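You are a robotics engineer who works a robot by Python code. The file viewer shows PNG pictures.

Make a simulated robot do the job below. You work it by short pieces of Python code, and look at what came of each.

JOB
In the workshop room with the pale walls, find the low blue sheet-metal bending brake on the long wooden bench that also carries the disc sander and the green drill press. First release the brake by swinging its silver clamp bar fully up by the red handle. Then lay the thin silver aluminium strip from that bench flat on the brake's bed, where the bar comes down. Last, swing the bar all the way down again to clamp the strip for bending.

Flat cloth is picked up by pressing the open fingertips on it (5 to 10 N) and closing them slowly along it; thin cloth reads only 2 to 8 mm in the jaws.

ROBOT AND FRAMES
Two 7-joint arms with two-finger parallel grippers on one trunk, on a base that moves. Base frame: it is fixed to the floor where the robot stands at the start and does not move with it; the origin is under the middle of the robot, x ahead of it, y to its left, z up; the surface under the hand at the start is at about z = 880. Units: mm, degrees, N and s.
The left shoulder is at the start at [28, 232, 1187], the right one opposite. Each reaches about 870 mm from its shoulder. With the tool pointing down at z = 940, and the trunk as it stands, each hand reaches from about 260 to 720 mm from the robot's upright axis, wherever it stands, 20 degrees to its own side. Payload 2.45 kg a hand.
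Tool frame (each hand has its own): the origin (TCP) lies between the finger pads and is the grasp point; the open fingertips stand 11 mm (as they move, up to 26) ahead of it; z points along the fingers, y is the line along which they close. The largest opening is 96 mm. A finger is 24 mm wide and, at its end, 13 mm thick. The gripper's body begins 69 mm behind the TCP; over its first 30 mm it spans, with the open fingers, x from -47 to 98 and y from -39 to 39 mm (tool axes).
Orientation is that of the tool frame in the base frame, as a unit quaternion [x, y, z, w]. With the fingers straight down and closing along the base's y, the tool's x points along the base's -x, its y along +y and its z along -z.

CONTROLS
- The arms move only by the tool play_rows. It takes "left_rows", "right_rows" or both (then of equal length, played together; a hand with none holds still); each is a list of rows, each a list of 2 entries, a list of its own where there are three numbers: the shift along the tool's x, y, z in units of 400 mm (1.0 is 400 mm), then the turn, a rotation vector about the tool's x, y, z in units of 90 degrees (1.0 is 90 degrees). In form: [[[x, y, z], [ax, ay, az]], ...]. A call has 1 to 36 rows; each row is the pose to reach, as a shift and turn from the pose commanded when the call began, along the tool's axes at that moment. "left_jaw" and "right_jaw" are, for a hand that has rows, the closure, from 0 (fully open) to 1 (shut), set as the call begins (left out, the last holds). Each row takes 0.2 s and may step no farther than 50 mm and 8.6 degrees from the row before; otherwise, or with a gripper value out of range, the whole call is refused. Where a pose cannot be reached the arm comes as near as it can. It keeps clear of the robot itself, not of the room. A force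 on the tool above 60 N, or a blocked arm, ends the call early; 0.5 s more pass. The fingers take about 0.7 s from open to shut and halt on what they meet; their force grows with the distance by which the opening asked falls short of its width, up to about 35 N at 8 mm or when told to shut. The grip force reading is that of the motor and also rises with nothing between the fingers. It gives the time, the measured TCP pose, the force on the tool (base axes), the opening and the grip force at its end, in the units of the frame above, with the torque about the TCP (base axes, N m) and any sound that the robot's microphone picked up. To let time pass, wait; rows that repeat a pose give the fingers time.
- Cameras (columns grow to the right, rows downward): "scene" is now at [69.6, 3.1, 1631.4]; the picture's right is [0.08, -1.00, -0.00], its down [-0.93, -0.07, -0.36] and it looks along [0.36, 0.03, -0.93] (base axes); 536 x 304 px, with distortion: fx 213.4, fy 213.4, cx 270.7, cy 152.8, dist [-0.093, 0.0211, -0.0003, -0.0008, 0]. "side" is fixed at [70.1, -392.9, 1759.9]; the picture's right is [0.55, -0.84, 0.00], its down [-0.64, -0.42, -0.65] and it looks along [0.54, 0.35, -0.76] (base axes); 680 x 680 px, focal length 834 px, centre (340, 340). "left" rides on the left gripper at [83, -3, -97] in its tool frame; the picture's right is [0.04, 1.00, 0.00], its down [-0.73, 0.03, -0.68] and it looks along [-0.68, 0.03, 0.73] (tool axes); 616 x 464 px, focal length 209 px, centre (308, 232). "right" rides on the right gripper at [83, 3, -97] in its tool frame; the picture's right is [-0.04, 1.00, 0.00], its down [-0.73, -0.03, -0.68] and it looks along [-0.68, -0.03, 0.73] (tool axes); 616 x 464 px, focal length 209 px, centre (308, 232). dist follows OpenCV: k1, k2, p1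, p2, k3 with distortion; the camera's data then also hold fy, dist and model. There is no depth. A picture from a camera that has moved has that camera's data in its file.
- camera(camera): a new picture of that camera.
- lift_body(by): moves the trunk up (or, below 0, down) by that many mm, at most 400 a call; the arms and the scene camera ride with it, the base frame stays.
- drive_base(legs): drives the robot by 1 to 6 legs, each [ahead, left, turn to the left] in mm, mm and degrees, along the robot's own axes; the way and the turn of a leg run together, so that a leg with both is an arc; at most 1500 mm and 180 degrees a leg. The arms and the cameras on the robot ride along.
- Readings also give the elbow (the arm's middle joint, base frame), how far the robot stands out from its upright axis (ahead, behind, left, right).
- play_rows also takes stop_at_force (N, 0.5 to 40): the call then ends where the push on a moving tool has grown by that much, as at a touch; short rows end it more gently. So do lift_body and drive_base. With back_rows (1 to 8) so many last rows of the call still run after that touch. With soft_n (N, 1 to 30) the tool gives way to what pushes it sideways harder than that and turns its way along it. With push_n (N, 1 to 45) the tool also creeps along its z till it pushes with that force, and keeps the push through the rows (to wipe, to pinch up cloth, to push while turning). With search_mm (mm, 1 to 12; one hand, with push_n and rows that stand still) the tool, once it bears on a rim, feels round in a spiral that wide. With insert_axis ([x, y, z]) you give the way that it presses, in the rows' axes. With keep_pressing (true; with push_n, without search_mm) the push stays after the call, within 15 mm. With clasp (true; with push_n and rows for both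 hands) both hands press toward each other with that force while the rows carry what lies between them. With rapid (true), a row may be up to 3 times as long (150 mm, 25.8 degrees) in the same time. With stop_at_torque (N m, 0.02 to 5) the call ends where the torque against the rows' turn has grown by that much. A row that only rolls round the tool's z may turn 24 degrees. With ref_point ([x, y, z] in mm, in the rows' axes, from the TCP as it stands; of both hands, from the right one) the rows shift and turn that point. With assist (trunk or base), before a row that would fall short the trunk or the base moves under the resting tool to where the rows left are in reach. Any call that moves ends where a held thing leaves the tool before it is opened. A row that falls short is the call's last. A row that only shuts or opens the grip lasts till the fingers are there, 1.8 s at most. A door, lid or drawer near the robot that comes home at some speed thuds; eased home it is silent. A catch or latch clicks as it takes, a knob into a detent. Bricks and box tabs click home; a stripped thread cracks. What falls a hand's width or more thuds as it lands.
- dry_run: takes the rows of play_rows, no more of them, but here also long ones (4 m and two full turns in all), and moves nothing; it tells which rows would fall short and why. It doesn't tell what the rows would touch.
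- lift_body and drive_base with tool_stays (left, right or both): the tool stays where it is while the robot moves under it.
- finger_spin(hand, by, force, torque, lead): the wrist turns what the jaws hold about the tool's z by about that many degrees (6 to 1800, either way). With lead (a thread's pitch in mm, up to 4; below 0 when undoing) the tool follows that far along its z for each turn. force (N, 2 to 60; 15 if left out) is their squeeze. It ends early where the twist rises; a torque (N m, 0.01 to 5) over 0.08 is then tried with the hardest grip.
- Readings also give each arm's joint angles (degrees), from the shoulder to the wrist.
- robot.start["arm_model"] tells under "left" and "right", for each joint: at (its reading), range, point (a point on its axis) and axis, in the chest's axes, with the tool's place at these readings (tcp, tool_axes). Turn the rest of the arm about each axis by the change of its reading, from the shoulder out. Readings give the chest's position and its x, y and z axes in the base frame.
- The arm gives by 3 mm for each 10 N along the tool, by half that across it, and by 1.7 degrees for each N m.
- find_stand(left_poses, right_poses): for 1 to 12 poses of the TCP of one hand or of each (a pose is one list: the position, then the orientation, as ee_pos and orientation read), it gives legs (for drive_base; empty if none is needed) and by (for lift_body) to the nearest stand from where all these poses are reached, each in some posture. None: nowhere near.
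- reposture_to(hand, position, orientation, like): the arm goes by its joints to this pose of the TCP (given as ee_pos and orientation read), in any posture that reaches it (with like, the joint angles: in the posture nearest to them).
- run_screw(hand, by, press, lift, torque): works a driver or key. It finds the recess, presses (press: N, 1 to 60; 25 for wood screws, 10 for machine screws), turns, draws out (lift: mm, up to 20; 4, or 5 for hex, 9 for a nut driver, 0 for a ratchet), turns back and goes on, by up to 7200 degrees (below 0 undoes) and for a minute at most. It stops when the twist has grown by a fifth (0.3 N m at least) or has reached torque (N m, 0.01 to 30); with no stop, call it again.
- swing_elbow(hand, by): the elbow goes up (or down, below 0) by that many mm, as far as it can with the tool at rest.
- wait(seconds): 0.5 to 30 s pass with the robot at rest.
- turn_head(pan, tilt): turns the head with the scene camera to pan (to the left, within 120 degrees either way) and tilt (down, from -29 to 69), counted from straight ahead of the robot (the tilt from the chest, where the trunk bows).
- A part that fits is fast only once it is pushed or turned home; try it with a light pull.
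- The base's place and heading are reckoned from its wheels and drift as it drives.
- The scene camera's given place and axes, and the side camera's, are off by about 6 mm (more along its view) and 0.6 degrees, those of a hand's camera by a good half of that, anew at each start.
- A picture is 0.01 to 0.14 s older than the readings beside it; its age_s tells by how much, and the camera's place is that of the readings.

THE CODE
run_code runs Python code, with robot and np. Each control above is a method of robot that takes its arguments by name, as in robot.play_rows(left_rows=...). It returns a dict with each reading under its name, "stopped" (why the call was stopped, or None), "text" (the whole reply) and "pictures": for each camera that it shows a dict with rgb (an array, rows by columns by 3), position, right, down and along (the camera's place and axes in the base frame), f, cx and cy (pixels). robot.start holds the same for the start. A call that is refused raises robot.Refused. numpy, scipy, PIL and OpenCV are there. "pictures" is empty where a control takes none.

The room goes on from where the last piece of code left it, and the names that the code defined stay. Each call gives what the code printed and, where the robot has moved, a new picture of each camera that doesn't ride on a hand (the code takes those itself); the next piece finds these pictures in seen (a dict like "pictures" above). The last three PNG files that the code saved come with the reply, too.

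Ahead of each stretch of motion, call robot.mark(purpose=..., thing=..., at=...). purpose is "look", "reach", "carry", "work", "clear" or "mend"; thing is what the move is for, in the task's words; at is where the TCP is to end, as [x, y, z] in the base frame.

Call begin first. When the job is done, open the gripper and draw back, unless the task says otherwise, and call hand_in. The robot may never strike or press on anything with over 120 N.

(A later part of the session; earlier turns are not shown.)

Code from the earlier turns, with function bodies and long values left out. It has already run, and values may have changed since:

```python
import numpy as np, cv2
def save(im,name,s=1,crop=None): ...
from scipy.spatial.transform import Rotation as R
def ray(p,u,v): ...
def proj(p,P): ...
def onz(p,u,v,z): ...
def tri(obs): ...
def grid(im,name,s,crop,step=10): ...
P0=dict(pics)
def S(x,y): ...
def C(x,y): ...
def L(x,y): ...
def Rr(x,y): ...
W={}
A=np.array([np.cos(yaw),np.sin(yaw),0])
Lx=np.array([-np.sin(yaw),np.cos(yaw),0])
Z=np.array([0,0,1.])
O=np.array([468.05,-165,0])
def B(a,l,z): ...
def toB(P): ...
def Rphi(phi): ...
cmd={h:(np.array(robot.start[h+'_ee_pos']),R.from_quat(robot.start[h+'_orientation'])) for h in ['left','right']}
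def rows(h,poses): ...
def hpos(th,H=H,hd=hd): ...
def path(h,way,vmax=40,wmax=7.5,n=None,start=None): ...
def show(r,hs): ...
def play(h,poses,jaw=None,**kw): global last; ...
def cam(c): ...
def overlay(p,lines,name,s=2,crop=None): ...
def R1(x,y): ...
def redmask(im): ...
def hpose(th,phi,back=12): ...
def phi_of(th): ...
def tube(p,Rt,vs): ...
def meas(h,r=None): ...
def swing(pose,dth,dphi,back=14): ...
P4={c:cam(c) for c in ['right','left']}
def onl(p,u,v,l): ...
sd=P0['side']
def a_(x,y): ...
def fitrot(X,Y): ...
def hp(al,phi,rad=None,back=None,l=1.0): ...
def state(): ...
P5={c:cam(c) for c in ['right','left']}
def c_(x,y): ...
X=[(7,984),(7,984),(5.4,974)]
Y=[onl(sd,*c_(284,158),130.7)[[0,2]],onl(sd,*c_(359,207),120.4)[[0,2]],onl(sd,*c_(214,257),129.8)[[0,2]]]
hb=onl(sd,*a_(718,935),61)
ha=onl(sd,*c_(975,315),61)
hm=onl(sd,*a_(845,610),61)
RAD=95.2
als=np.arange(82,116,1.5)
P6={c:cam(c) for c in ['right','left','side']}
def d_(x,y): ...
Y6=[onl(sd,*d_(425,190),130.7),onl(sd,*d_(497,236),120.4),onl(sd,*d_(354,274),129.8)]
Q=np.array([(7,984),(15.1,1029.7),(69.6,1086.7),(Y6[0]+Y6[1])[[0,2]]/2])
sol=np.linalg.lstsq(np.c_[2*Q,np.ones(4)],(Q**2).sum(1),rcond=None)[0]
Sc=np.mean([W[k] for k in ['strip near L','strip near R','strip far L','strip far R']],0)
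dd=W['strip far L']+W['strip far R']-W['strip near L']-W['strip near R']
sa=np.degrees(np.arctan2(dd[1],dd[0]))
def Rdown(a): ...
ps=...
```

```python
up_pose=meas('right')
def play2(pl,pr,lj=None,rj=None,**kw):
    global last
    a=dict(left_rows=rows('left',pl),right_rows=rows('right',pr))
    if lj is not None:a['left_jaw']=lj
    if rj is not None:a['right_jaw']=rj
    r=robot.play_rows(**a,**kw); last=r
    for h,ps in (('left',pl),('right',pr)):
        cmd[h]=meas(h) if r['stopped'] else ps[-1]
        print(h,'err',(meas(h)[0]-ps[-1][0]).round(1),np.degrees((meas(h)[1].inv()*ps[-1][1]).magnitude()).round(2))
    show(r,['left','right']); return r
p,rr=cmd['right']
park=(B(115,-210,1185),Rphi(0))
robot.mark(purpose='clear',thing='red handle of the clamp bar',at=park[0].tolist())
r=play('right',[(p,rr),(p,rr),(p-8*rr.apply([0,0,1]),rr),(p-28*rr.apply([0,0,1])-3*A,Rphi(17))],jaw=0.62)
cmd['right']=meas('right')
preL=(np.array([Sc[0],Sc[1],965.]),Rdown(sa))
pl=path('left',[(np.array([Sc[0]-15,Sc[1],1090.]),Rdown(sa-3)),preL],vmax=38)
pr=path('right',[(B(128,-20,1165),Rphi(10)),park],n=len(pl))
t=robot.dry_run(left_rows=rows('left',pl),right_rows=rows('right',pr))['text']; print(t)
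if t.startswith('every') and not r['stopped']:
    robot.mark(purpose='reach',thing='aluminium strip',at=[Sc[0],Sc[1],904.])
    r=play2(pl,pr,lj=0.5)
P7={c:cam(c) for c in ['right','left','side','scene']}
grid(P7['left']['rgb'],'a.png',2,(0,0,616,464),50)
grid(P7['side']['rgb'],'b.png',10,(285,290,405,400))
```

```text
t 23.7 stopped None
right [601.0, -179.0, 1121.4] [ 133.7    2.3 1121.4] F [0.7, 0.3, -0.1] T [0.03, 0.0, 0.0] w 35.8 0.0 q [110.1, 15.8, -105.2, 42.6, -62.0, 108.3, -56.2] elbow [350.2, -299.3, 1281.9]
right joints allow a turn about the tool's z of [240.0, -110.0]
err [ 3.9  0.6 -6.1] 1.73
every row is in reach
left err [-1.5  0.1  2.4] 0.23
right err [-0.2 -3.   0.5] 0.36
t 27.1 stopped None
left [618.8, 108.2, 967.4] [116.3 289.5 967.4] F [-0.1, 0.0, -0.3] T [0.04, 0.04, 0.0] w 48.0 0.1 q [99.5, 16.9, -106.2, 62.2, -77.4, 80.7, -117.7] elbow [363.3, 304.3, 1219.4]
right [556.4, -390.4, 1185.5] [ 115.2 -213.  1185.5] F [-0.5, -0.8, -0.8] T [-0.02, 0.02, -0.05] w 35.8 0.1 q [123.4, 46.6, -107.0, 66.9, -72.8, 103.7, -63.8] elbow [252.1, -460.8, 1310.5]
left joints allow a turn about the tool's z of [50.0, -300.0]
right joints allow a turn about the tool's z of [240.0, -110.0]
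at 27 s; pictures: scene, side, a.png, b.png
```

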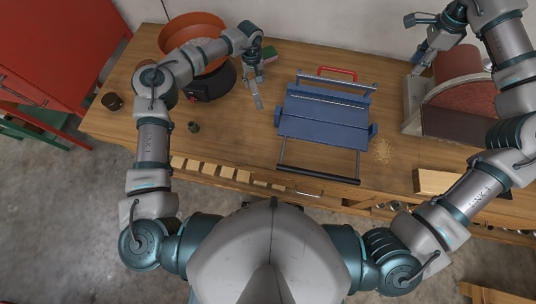

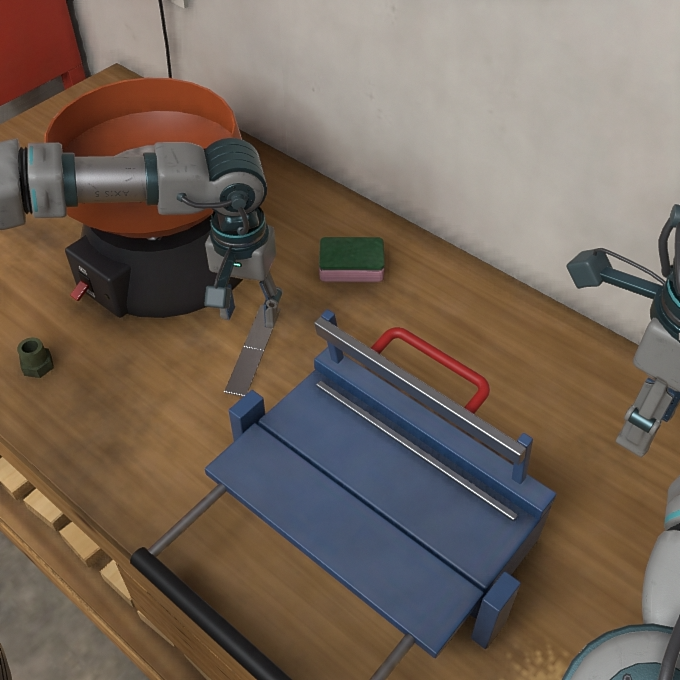

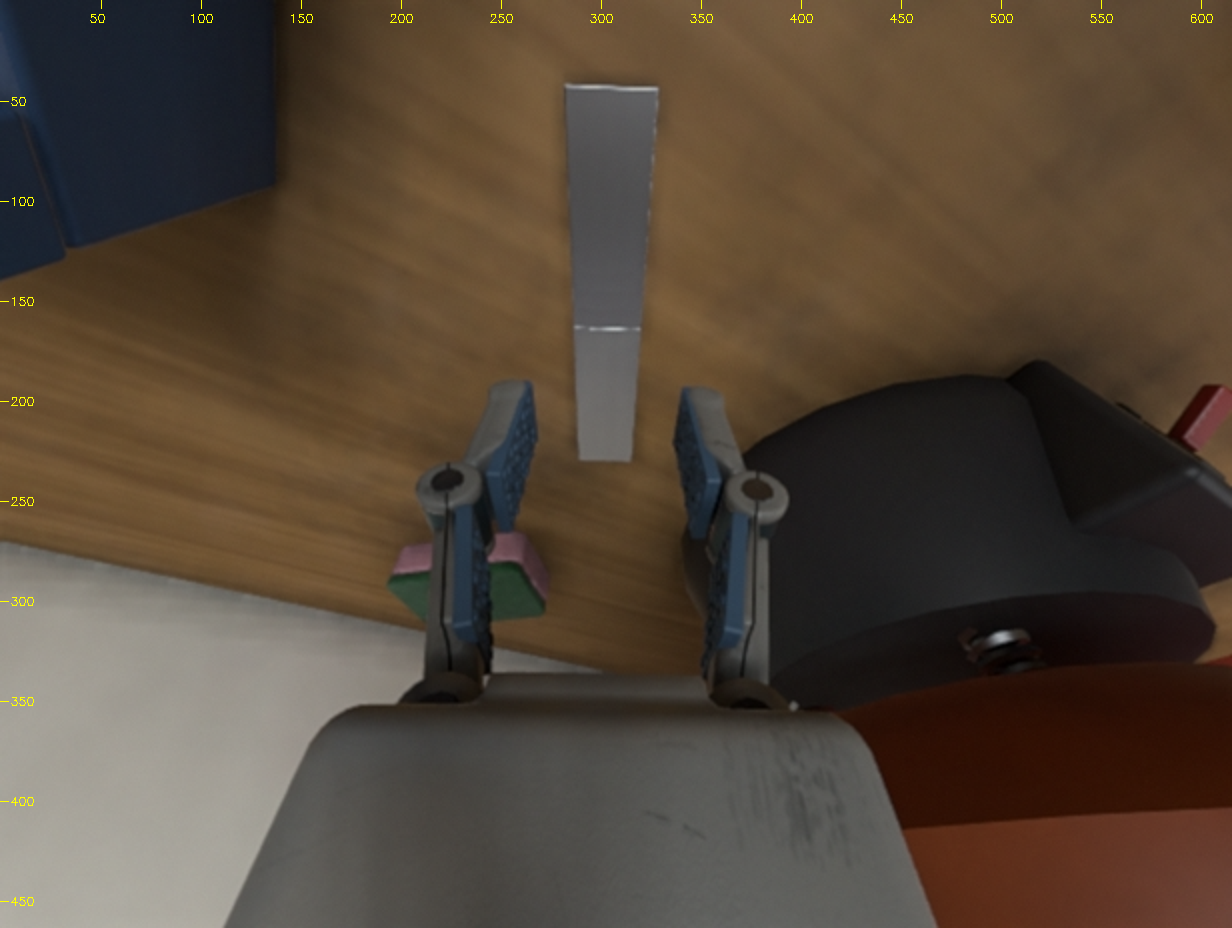

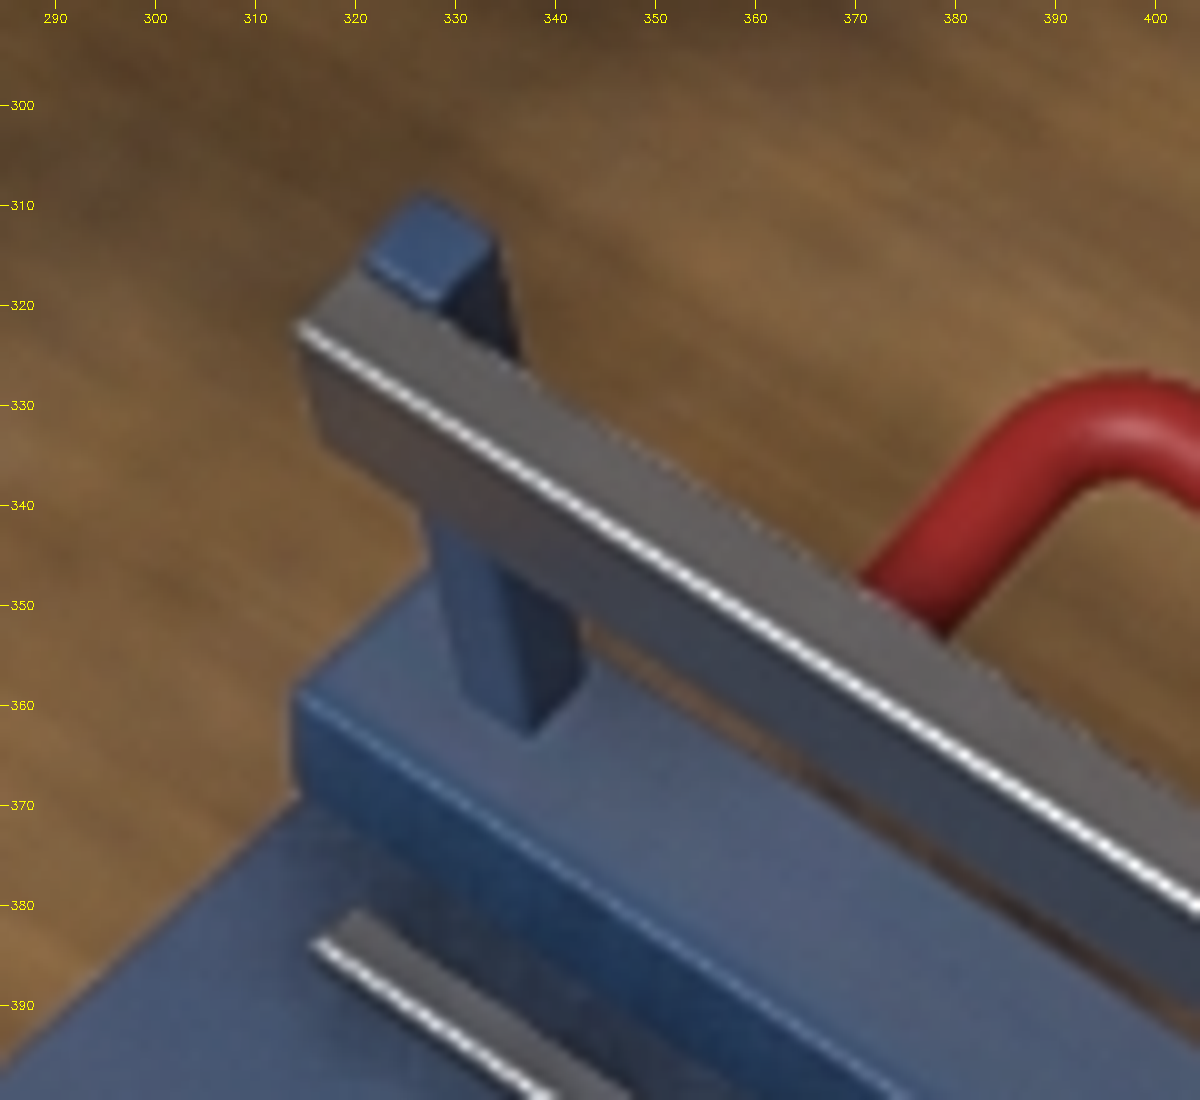

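```python
pL,rL=meas('left')
for nm,(x,y) in dict(nR=(566,85),nL=(658,88),mR=(574,327),mL=(641,329),fR=(579,460),fL=(632,461)).items():
    X=onz(P7['left'],x/2,y/2,881.5); print(nm,X.round(1),rL.inv().apply(X-pL).round(1))
for x,y in [(447,479),(758,489)]:
    o,d=ray(P7['left'],x/2,y/2); o=rL.inv().apply(o-pL); d=rL.inv().apply(d); print((o+d*(15-o[0])/d[0]).round(1))
from scipy.optimize import least_squares
obs=[(P0['side'],u,v) for u,v in [(46,150),(140,79),(236,130),(150,207),(80,190),(200,86)]]+[(P0['left'],u/2,v/2) for u,v in [(668,490),(820,368),(936,430),(760,550)]]+[(P0['scene'],u,v) for u,v in [(159,40),(193,60),(230,35)]]
f=lambda c:[np.linalg.norm(onz(p,u,v,c[2])[:2]-c[:2])-c[3] for p,u,v in obs]
T=least_squares(f,[690,320,1100,125]).x; print(T.round(0),np.round(f(T),1))
w=np.array([620,108,903+206.]); e=np.array([355,295,1180.])
rim=np.array([[T[0]+T[3]*np.cos(t),T[1]+T[3]*np.sin(t),T[2]] for t in np.linspace(0,6.28,100)])
print(min(np.linalg.norm(rim-(w+(e-w)*s),axis=1).min() for s in np.linspace(0,1,30)))
```

```text
nR [549.3  64.5 881.5] [ 80.2 -18.7  85.6]
nL [539.3  92.4 881.5] [80.7 11.  85.6]
mR [626.4  91.2 881.5] [ -1.4 -18.5  85.9]
mL [616.3 120.  881.5] [-1.1 12.1 85.9]
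fR [703.6 118.4 881.5] [-83.2 -17.9  86.2]
fL [693.  147.8 881.5] [-82.7  13.3  86.2]
[ 15.  -37.9 -29.5]
[ 15.   32.3 -30. ]
[ 711.  337. 1090.  130.] [ -0.5   5.3  -9.4  20.7   2.3  -0.5  -3.3  -7.9   2.2   1.7  -2.2 -11.2
   2.8]
113.16165965648587
at 27 s; pictures: none, as the robot has not moved
```

```python
g=np.array([Sc[0]+0.5,Sc[1],0.])
r=play('left',path('left',[(g+911*Z,Rdown(sa))],vmax=20),jaw=0.585)
r=play('left',[(g+z*Z,Rdown(sa)) for z in np.arange(909,893,-1.5)],stop_at_force=3)
P8={c:cam(c) for c in ['left']}
grid(P8['left']['rgb'],'a.png',4,(180,50,440,330),20)
```

```text
t 28.4 stopped None
left [618.3, 108.8, 913.5] [115.8 290.1 913.5] F [-0.3, 0.0, -0.1] T [0.01, -0.02, 0.0] w 40.0 0.2 q [94.7, 16.1, -107.4, 60.8, -79.8, 76.5, -117.9] elbow [367.5, 298.9, 1188.9]
left joints allow a turn about the tool's z of [50.0, -300.0]
err [-2.5  0.7  2.5] 0.16
t 30.6 stopped stopped in row 8 (left hand): the force on the tool changed by as much as was asked; the commanded pose now lies on the row's line, as far along as the tool got
left [619.3, 106.7, 904.7] [117.  288.1 904.7] F [0.2, 1.0, 1.9] T [-0.04, 0.02, 0.0] w 39.4 0.0 q [93.8, 15.6, -107.4, 59.6, -80.1, 75.9, -118.4] elbow [366.6, 294.4, 1187.2]
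left joints allow a turn about the tool's z of [50.0, -300.0]
stopped in row 8 (left hand) the force on the tool changed by as much as was asked; the commanded pose now lies on the row's line, as far along as the tool got
err [-1.5 -1.4 10.7] 0.12
at 31 s; pictures: scene, side, a.png
```

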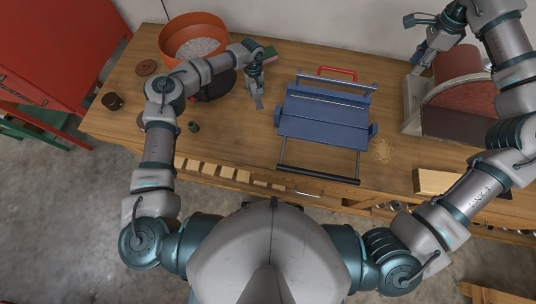

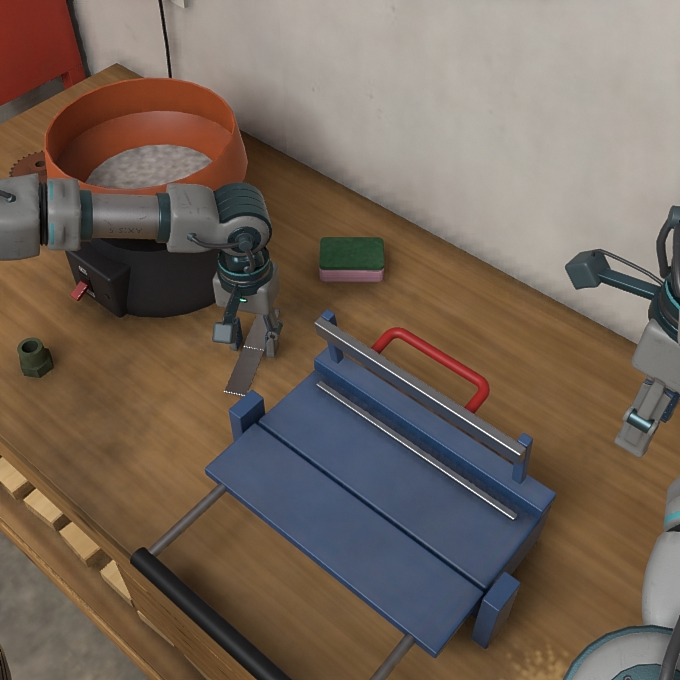

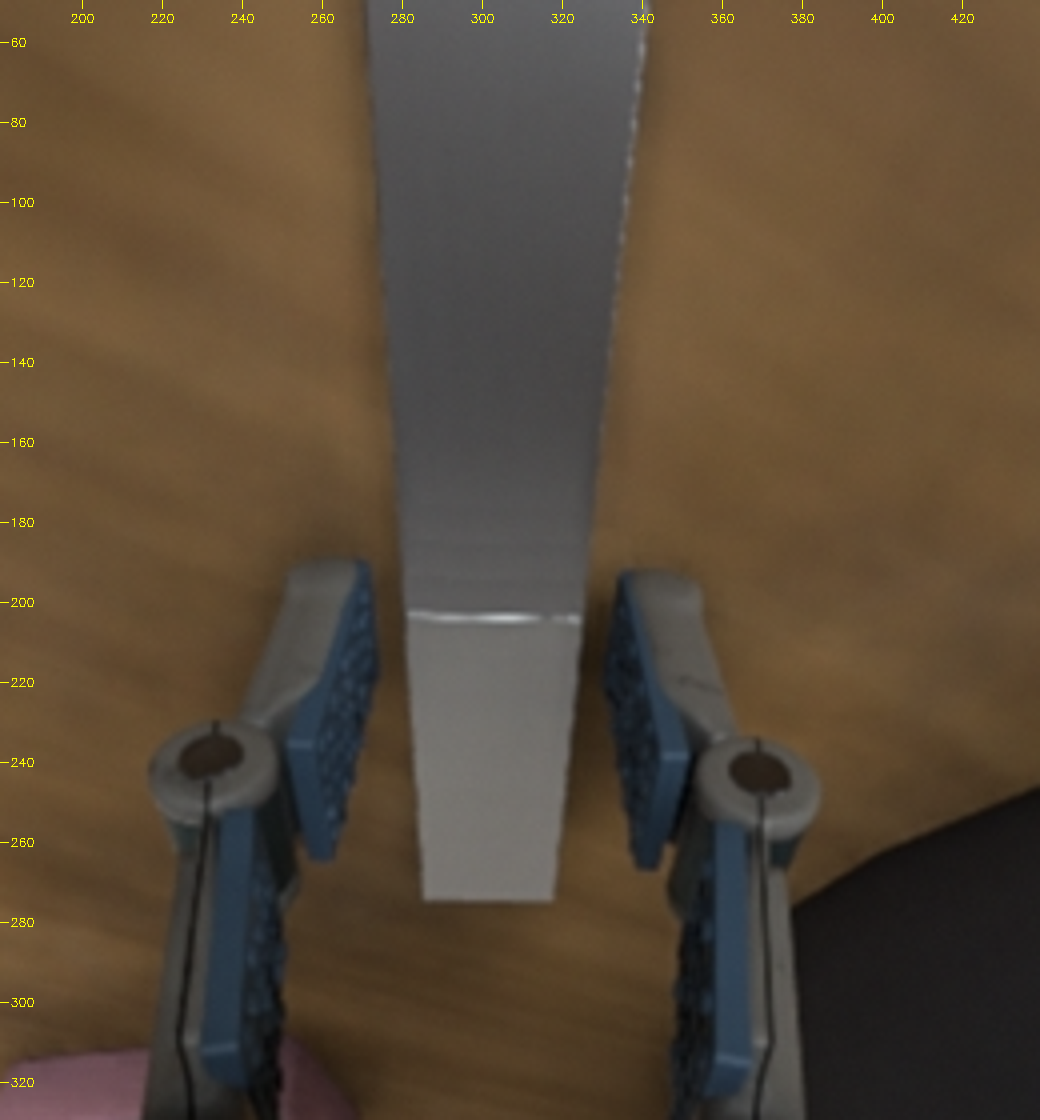

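```python
gp=cmd['left']
r=play('left',[gp],jaw=0.76)
if 25<r['left_gripper_width']<32 and r['left_finger_force']>8:
    robot.mark(purpose='carry',thing='aluminium strip',at=B(15,0,984).tolist())
    r=play('left',path('left',[(gp[0]+[-1,0,25],gp[1]),(B(100,282,990),Rdown(sa+6))],vmax=22))
P9={c:cam(c) for c in ['left','side']}
grid(P9['left']['rgb'],'a.png',2,(0,0,616,464),50)
print('post',toB(tri([S(186,300),L(922,416),Rr(1018,326)])[0]),toB(tri([S(118,358),L(918,308),Rr(1100,196)])[0]))
```

```text
t 31.6 stopped None
left [618.7, 108.2, 906.0] [116.2 289.5 906. ] F [-1.3, 0.5, 2.5] T [-0.02, -0.05, -0.01] w 30.0 26.0 q [93.8, 15.5, -107.4, 59.5, -80.0, 76.0, -118.4] elbow [365.5, 296.8, 1186.2]
left_mean force [-0.24, 0.22, 2.28]
right_mean force [-0.11, 0.1, 0.14]
left joints allow a turn about the tool's z of [50.0, -300.0]
err [-0.6  1.5  1.3] 0.26
t 33.2 stopped None
left [601.9, 104.0, 992.0] [100.1 283.3 992. ] F [-0.5, 0.5, -0.6] T [0.04, -0.03, 0.02] w 30.0 25.3 q [101.8, 18.8, -104.7, 67.8, -77.2, 82.9, -108.4] elbow [360.2, 311.7, 1231.9]
left joints allow a turn about the tool's z of [60.0, -290.0]
err [0.2 1.3 2. ] 0.45
post [ 16.7 182.1 980.5] [-21.1 182.9 978.9]
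at 33 s; pictures: scene, side, a.png
```

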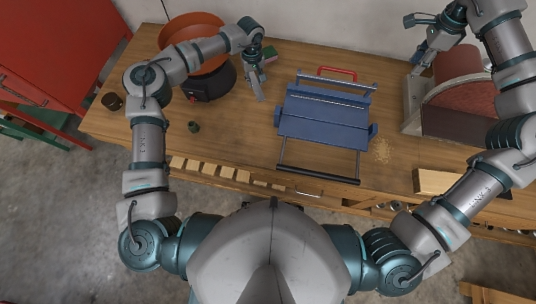

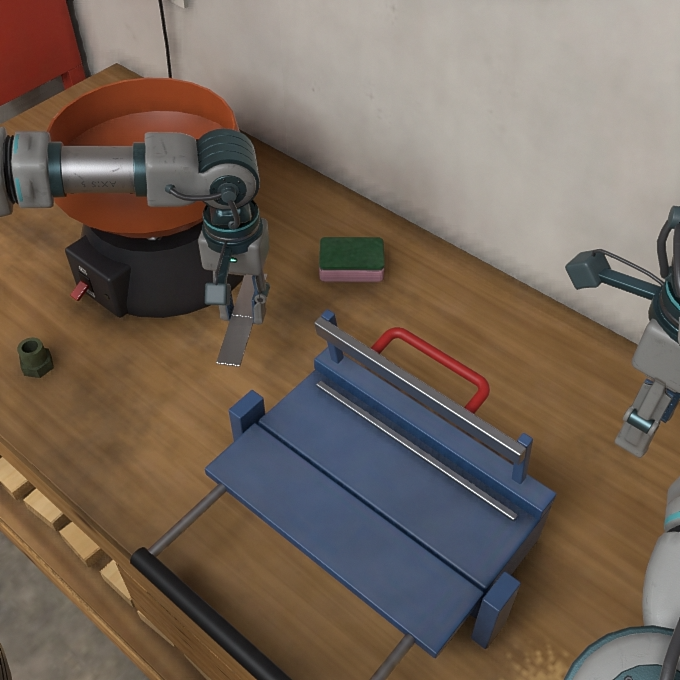

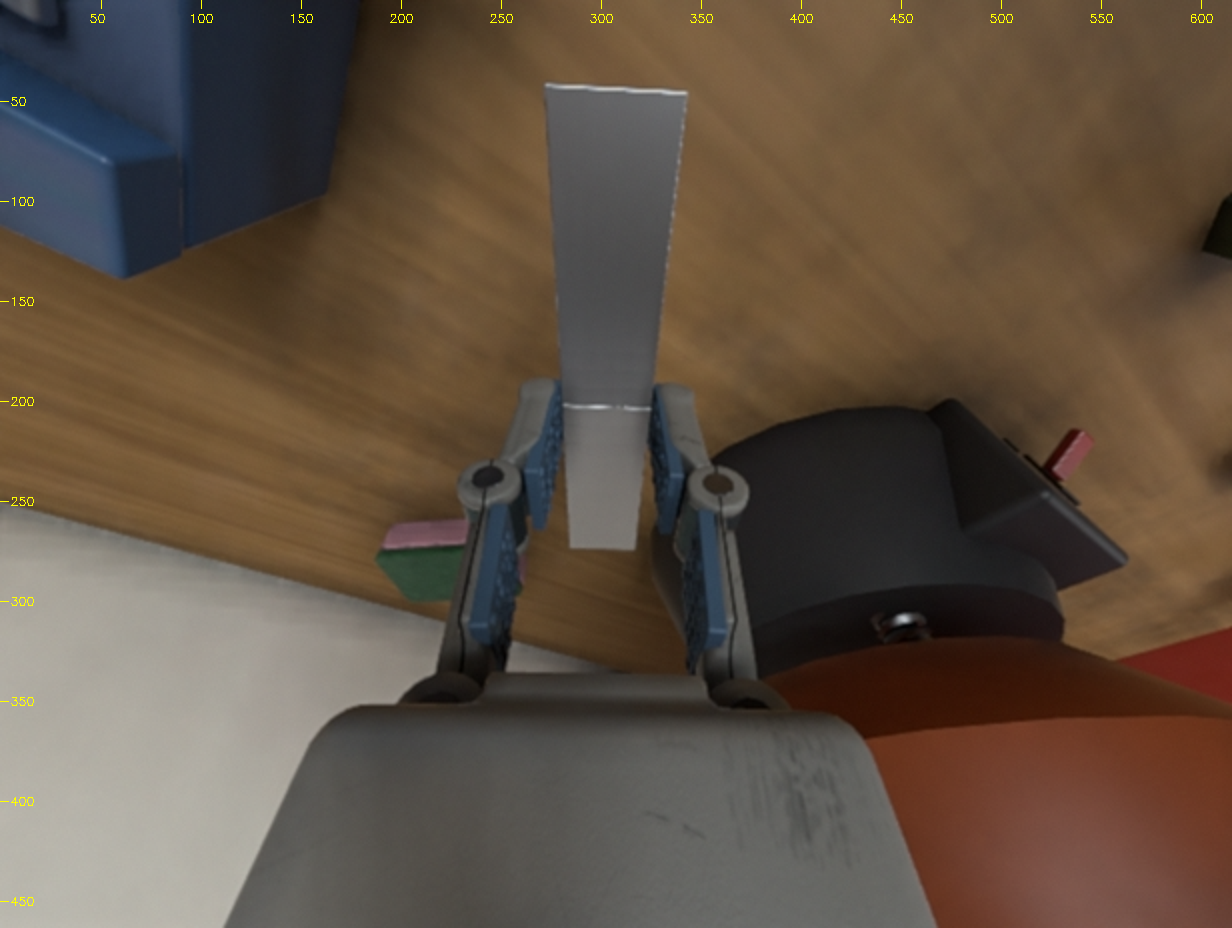

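```python
boxes={'bar':((64,-132,978),(112,132,1096)),'post':((-23,160,880),(20,185,982)),'block':((98,-161,880),(130,161,980)),'bed':((-88,-161,880),(130,161,961))}
def cloud(x,y,z): return np.array([[a,b,c] for a in np.linspace(*x,15) for b in np.linspace(*y,7) for c in np.linspace(*z,6)])
parts={'strip':cloud((-82,82),(-15,15),(24,26)),'fing':cloud((-15,15),(-42,42),(-69,5)),'body':cloud((-47,98),(-42,42),(-170,-69))}
def clear(ps):
    out={}
    for pn,c in parts.items():
        for bn,(lo,hi) in boxes.items():
            m=1e9
            for p,r in ps:
                w=p+r.apply(c)-O; q=np.c_[w@A,w@Lx,w[:,2]]
                m=min(m,np.linalg.norm(np.maximum(0,np.maximum(np.array(lo)-q,q-np.array(hi))),axis=1).min())
            out[pn+'/'+bn]=round(m)
    return out
ps=path('left',[(B(62,262,1030),Rdown(36)),(B(4,175,1048),Rdown(60)),(B(2,55,1038),Rdown(79)),(B(11,0,1004),Rdown(83))],vmax=30,wmax=6.5)
cl=clear(ps); print(len(ps),cl)
t=robot.dry_run(left_rows=rows('left',ps))['text']; print(t)
if min(cl.values())>=10 and t.startswith('every'):
    r=play('left',ps)
    P10={c:cam(c) for c in ['left','side','right','scene']}
    lines=[[B(0,150,959),B(0,-158,959)],[B(99.5,150,978),B(99.5,-158,978)],[B(128,120,978),B(128,-158,978)]]
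    overlay(P10['left'],[[B(0,-158,959),B(0,158,959)],[B(99.5,-100,978),B(99.5,158,978)]],'a.png',2)
    grid(P10['right']['rgb'],'b.png',2,(0,0,616,464),50)
```

```text
13 {'strip/bar': 38, 'strip/post': 25, 'strip/block': 72, 'strip/bed': 17, 'fing/bar': 11, 'fing/post': 59, 'fing/block': 49, 'fing/bed': 38, 'body/bar': 11, 'body/post': 89, 'body/block': 103, 'body/bed': 112}
every row is in reach
t 36.2 stopped None
left [478.6, -165.4, 1005.1] [1.0500e+01 9.0000e-01 1.0051e+03] F [-0.5, -0.1, -0.9] T [0.0, -0.03, 0.02] w 30.0 25.7 q [106.5, -12.6, -106.0, 63.2, -68.8, 79.5, -25.3] elbow [349.1, 126.6, 1259.1]
left joints allow a turn about the tool's z of [140.0, -210.0]
err [-0.4  0.9  1.1] 0.25
at 36 s; pictures: scene, side, a.png, b.png
```

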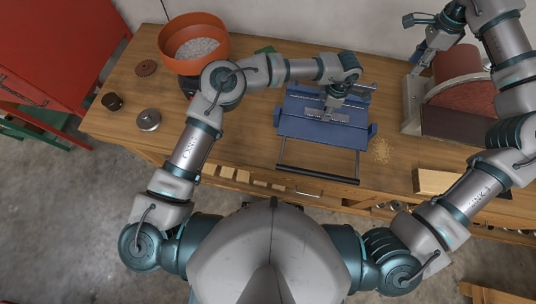

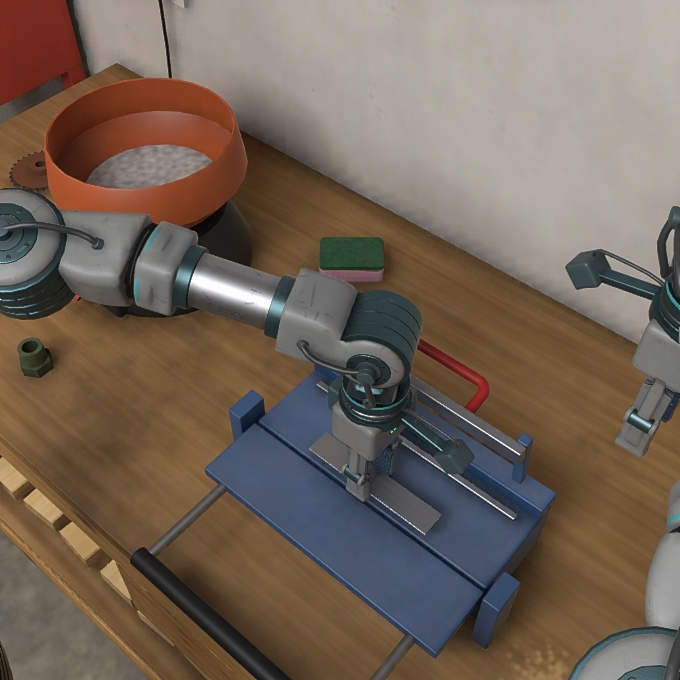

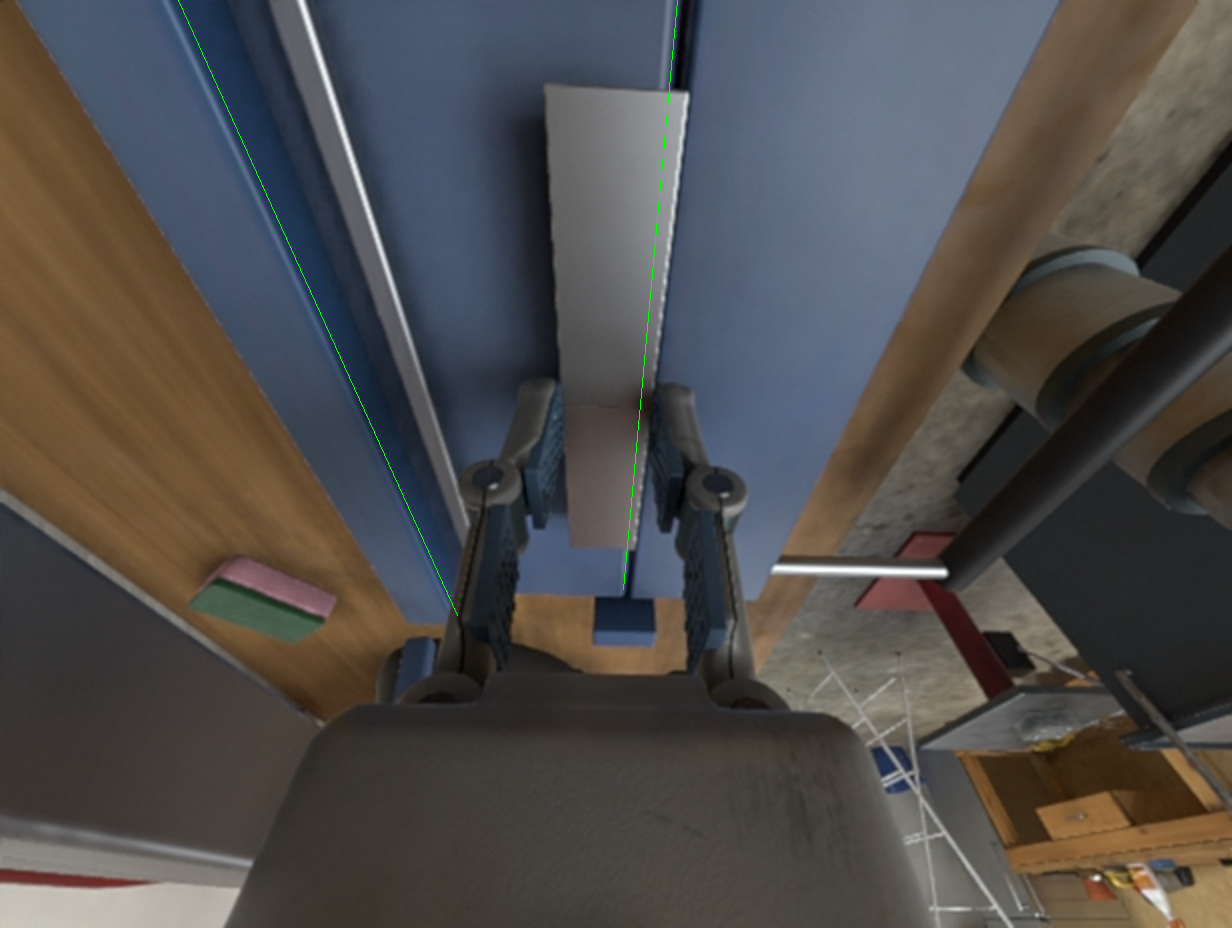

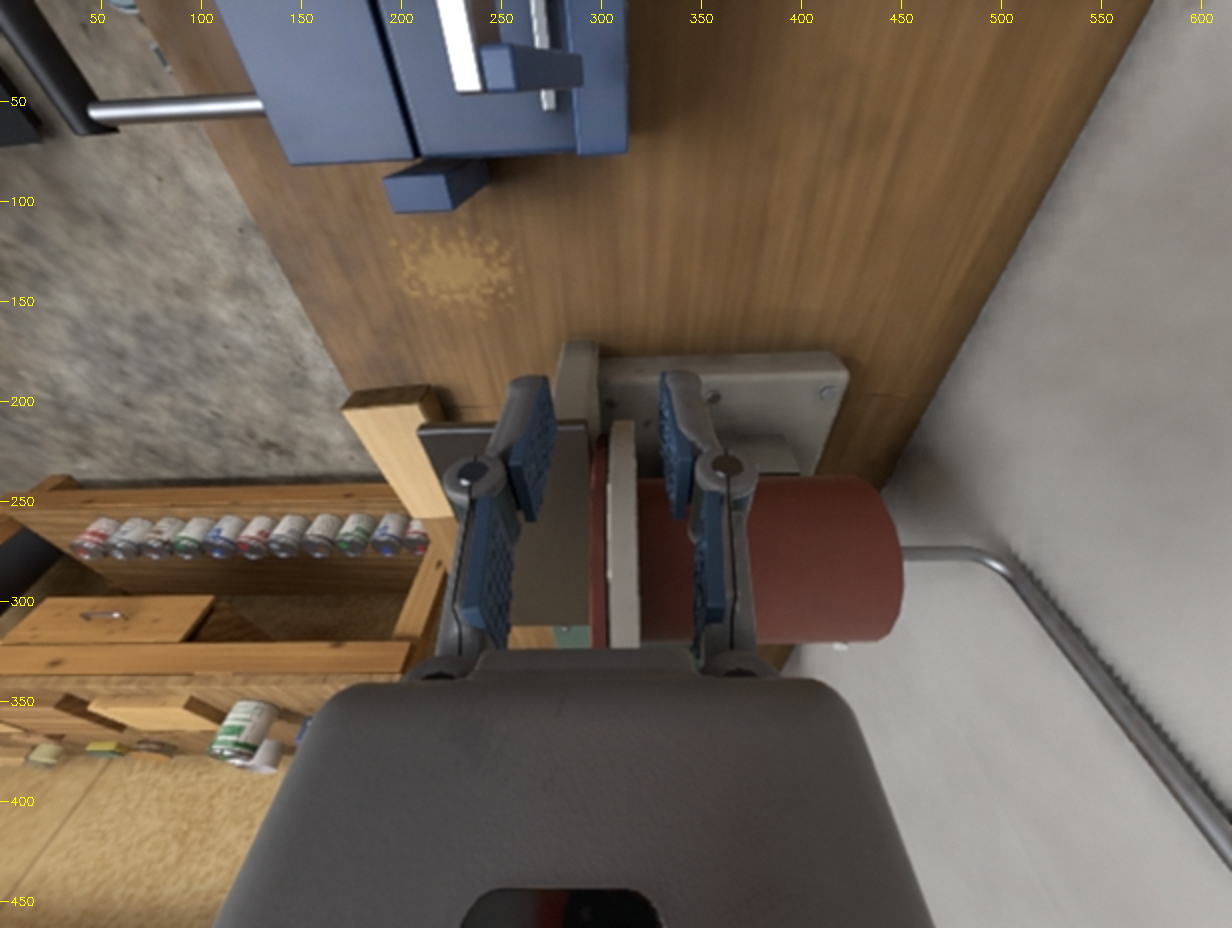

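```python
ps=[(B(12.5,0,999),Rdown(83)),(B(14,0,994.5),Rdown(83)),(B(14.3,0,991),Rdown(83))]+[(B(14.3,0,z),Rdown(83)) for z in np.arange(989,974,-1.5)]
r=play('left',ps,stop_at_force=3)
P11={c:cam(c) for c in ['left','side']}
overlay(P11['left'],[],'a.png',2)
grid(P11['side']['rgb'],'b.png',4,(250,340,560,620),20)
```

```text
t 38.4 stopped stopped in row 8 (left hand): the force on the tool changed by as much as was asked; the commanded pose now lies on the row's line, as far along as the tool got
left [482.3, -165.0, 986.1] [ 14.1   1.7 986.1] F [-0.5, 1.0, -0.9] T [0.01, -0.02, -0.02] w 30.0 25.7 q [104.6, -13.1, -107.0, 62.2, -69.8, 78.4, -25.8] elbow [349.7, 124.3, 1247.9]
left joints allow a turn about the tool's z of [140.0, -210.0]
stopped in row 8 (left hand) the force on the tool changed by as much as was asked; the commanded pose now lies on the row's line, as far along as the tool got
err [ 0.1  1.7 10.6] 0.32
at 38 s; pictures: scene, side, a.png, b.png
```

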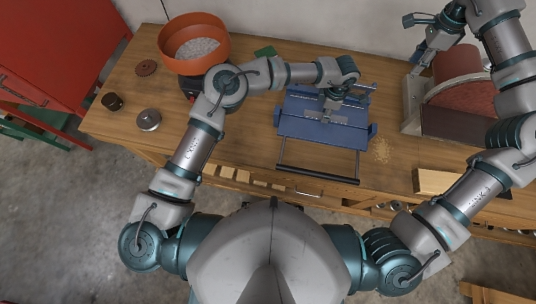

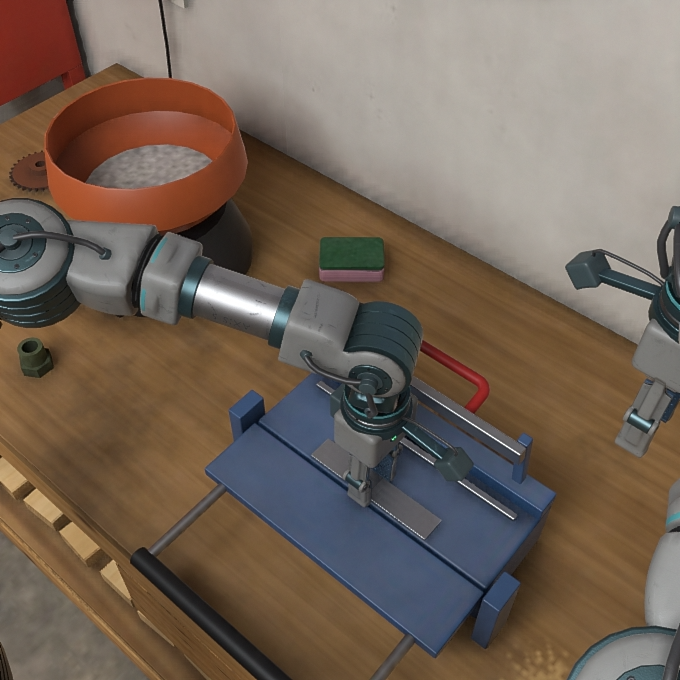

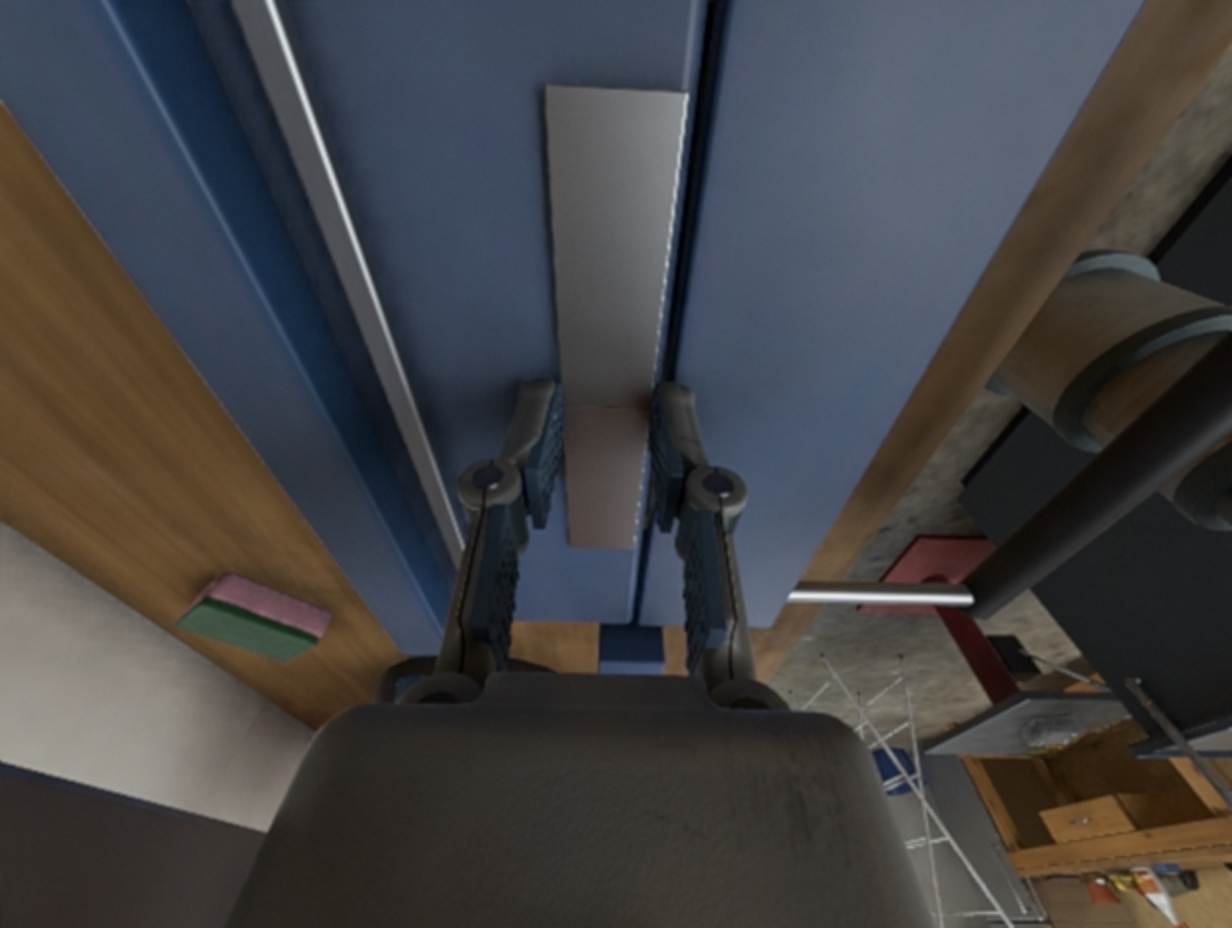

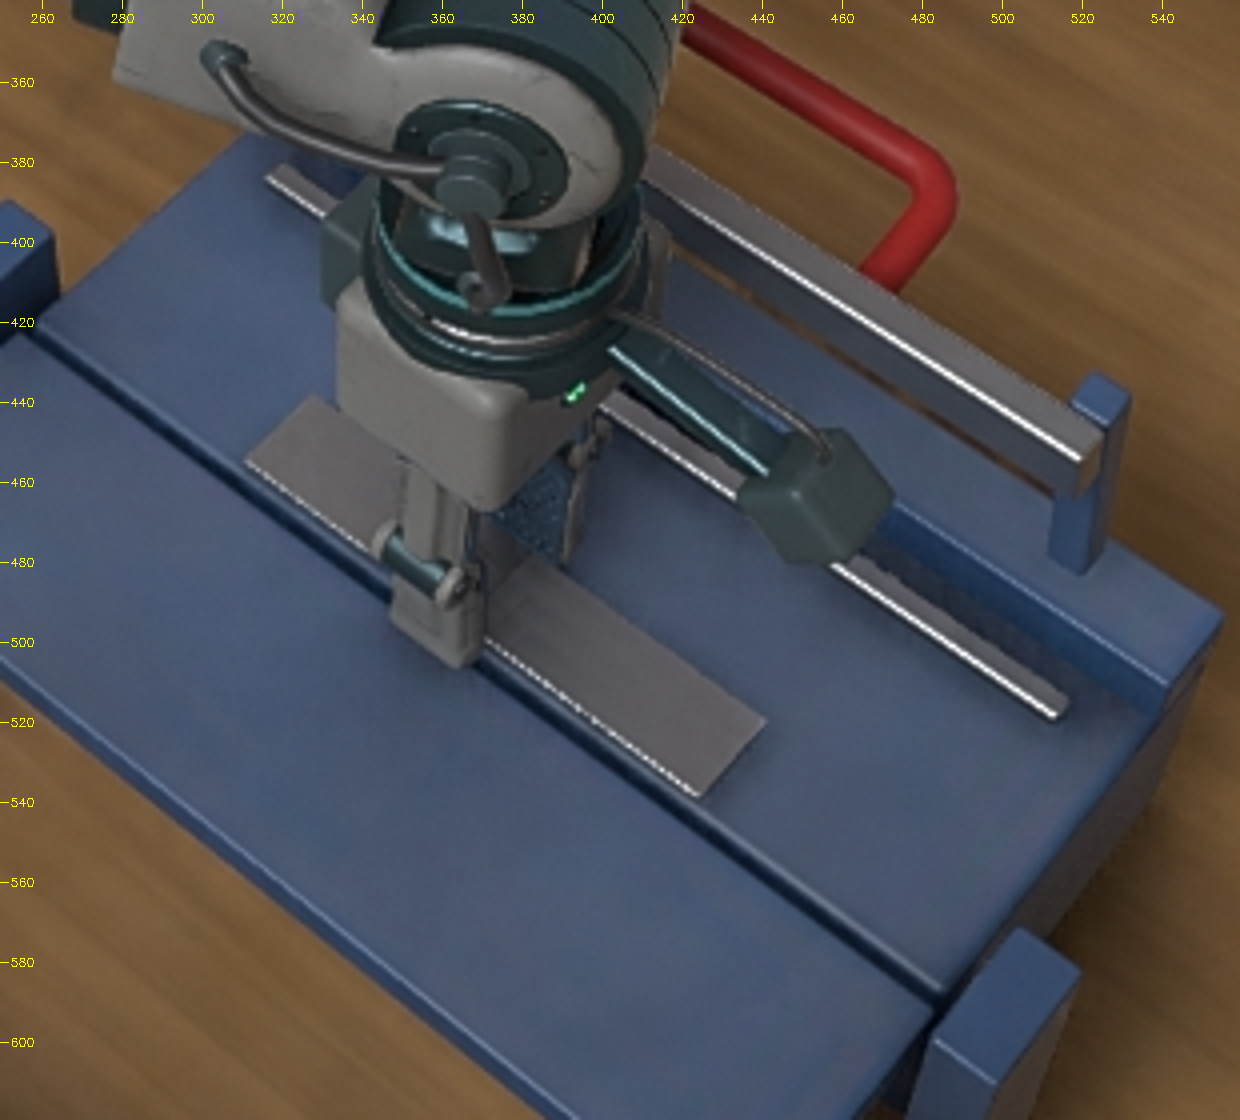

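```python
Q=np.array([(16,1012.6),(35,1050.4),(39.8,1056.7),(94.3,1082.9),(117.6,1085.5)])
sol=np.linalg.lstsq(np.c_[2*Q,np.ones(5)],(Q**2).sum(1),rcond=None)[0]; H=sol[:2]; RAD=float(np.sqrt(sol[2]+H@H))
print(H,RAD,(np.linalg.norm(Q-H,axis=1)-RAD).round(1)); AL=np.degrees(np.arctan2(Q[:,1]-H[1],H[0]-Q[:,0])); print(AL)
p,rr=cmd['left']
parkL=(np.array([450,150,1170.]),Rdown(50))
robot.mark(purpose='clear',thing='aluminium strip',at=parkL[0].tolist())
ps=[(p,rr),(p,rr),(p+4*Z,rr),(p+16*Z-2*A,rr)]
ps+=path('left',[(B(-8,25,1065),Rdown(81)),parkL],vmax=40,start=ps[-1])[1:]
print(clear(ps[2:]))
t=robot.dry_run(left_rows=rows('left',ps))['text']; print(t)
if t.startswith('every'):
    r=play('left',ps,jaw=0.585)
P12={c:cam(c) for c in ['left','side']}
grid(P12['side']['rgb'],'b.png',4,(250,300,560,620),20)
```

```text
[108.88211599 989.18821443] 95.97637967496715 [-0.2 -0.   0.6 -1.1  0.7]
[14.14722918 39.64195633 44.34133705 81.15536356 95.17216487]
{'strip/bar': 36, 'strip/post': 74, 'strip/block': 68, 'strip/bed': 3, 'fing/bar': 8, 'fing/post': 139, 'fing/block': 42, 'fing/bed': 24, 'body/bar': 7, 'body/post': 135, 'body/block': 89, 'body/bed': 98}
every row is in reach
t 42.2 stopped None
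left [446.8, 149.1, 1168.4] [ -59.4  309.2 1168.4] F [-0.4, 0.3, -0.4] T [0.0, 0.02, -0.01] w 39.0 0.0 q [121.0, 38.2, -95.1, 102.1, -65.5, 97.7, -65.2] elbow [283.5, 421.9, 1320.9]
left joints allow a turn about the tool's z of [110.0, -260.0]
err [-3.2 -0.9 -1.6] 0.23
at 42 s; pictures: scene, side, b.png
```

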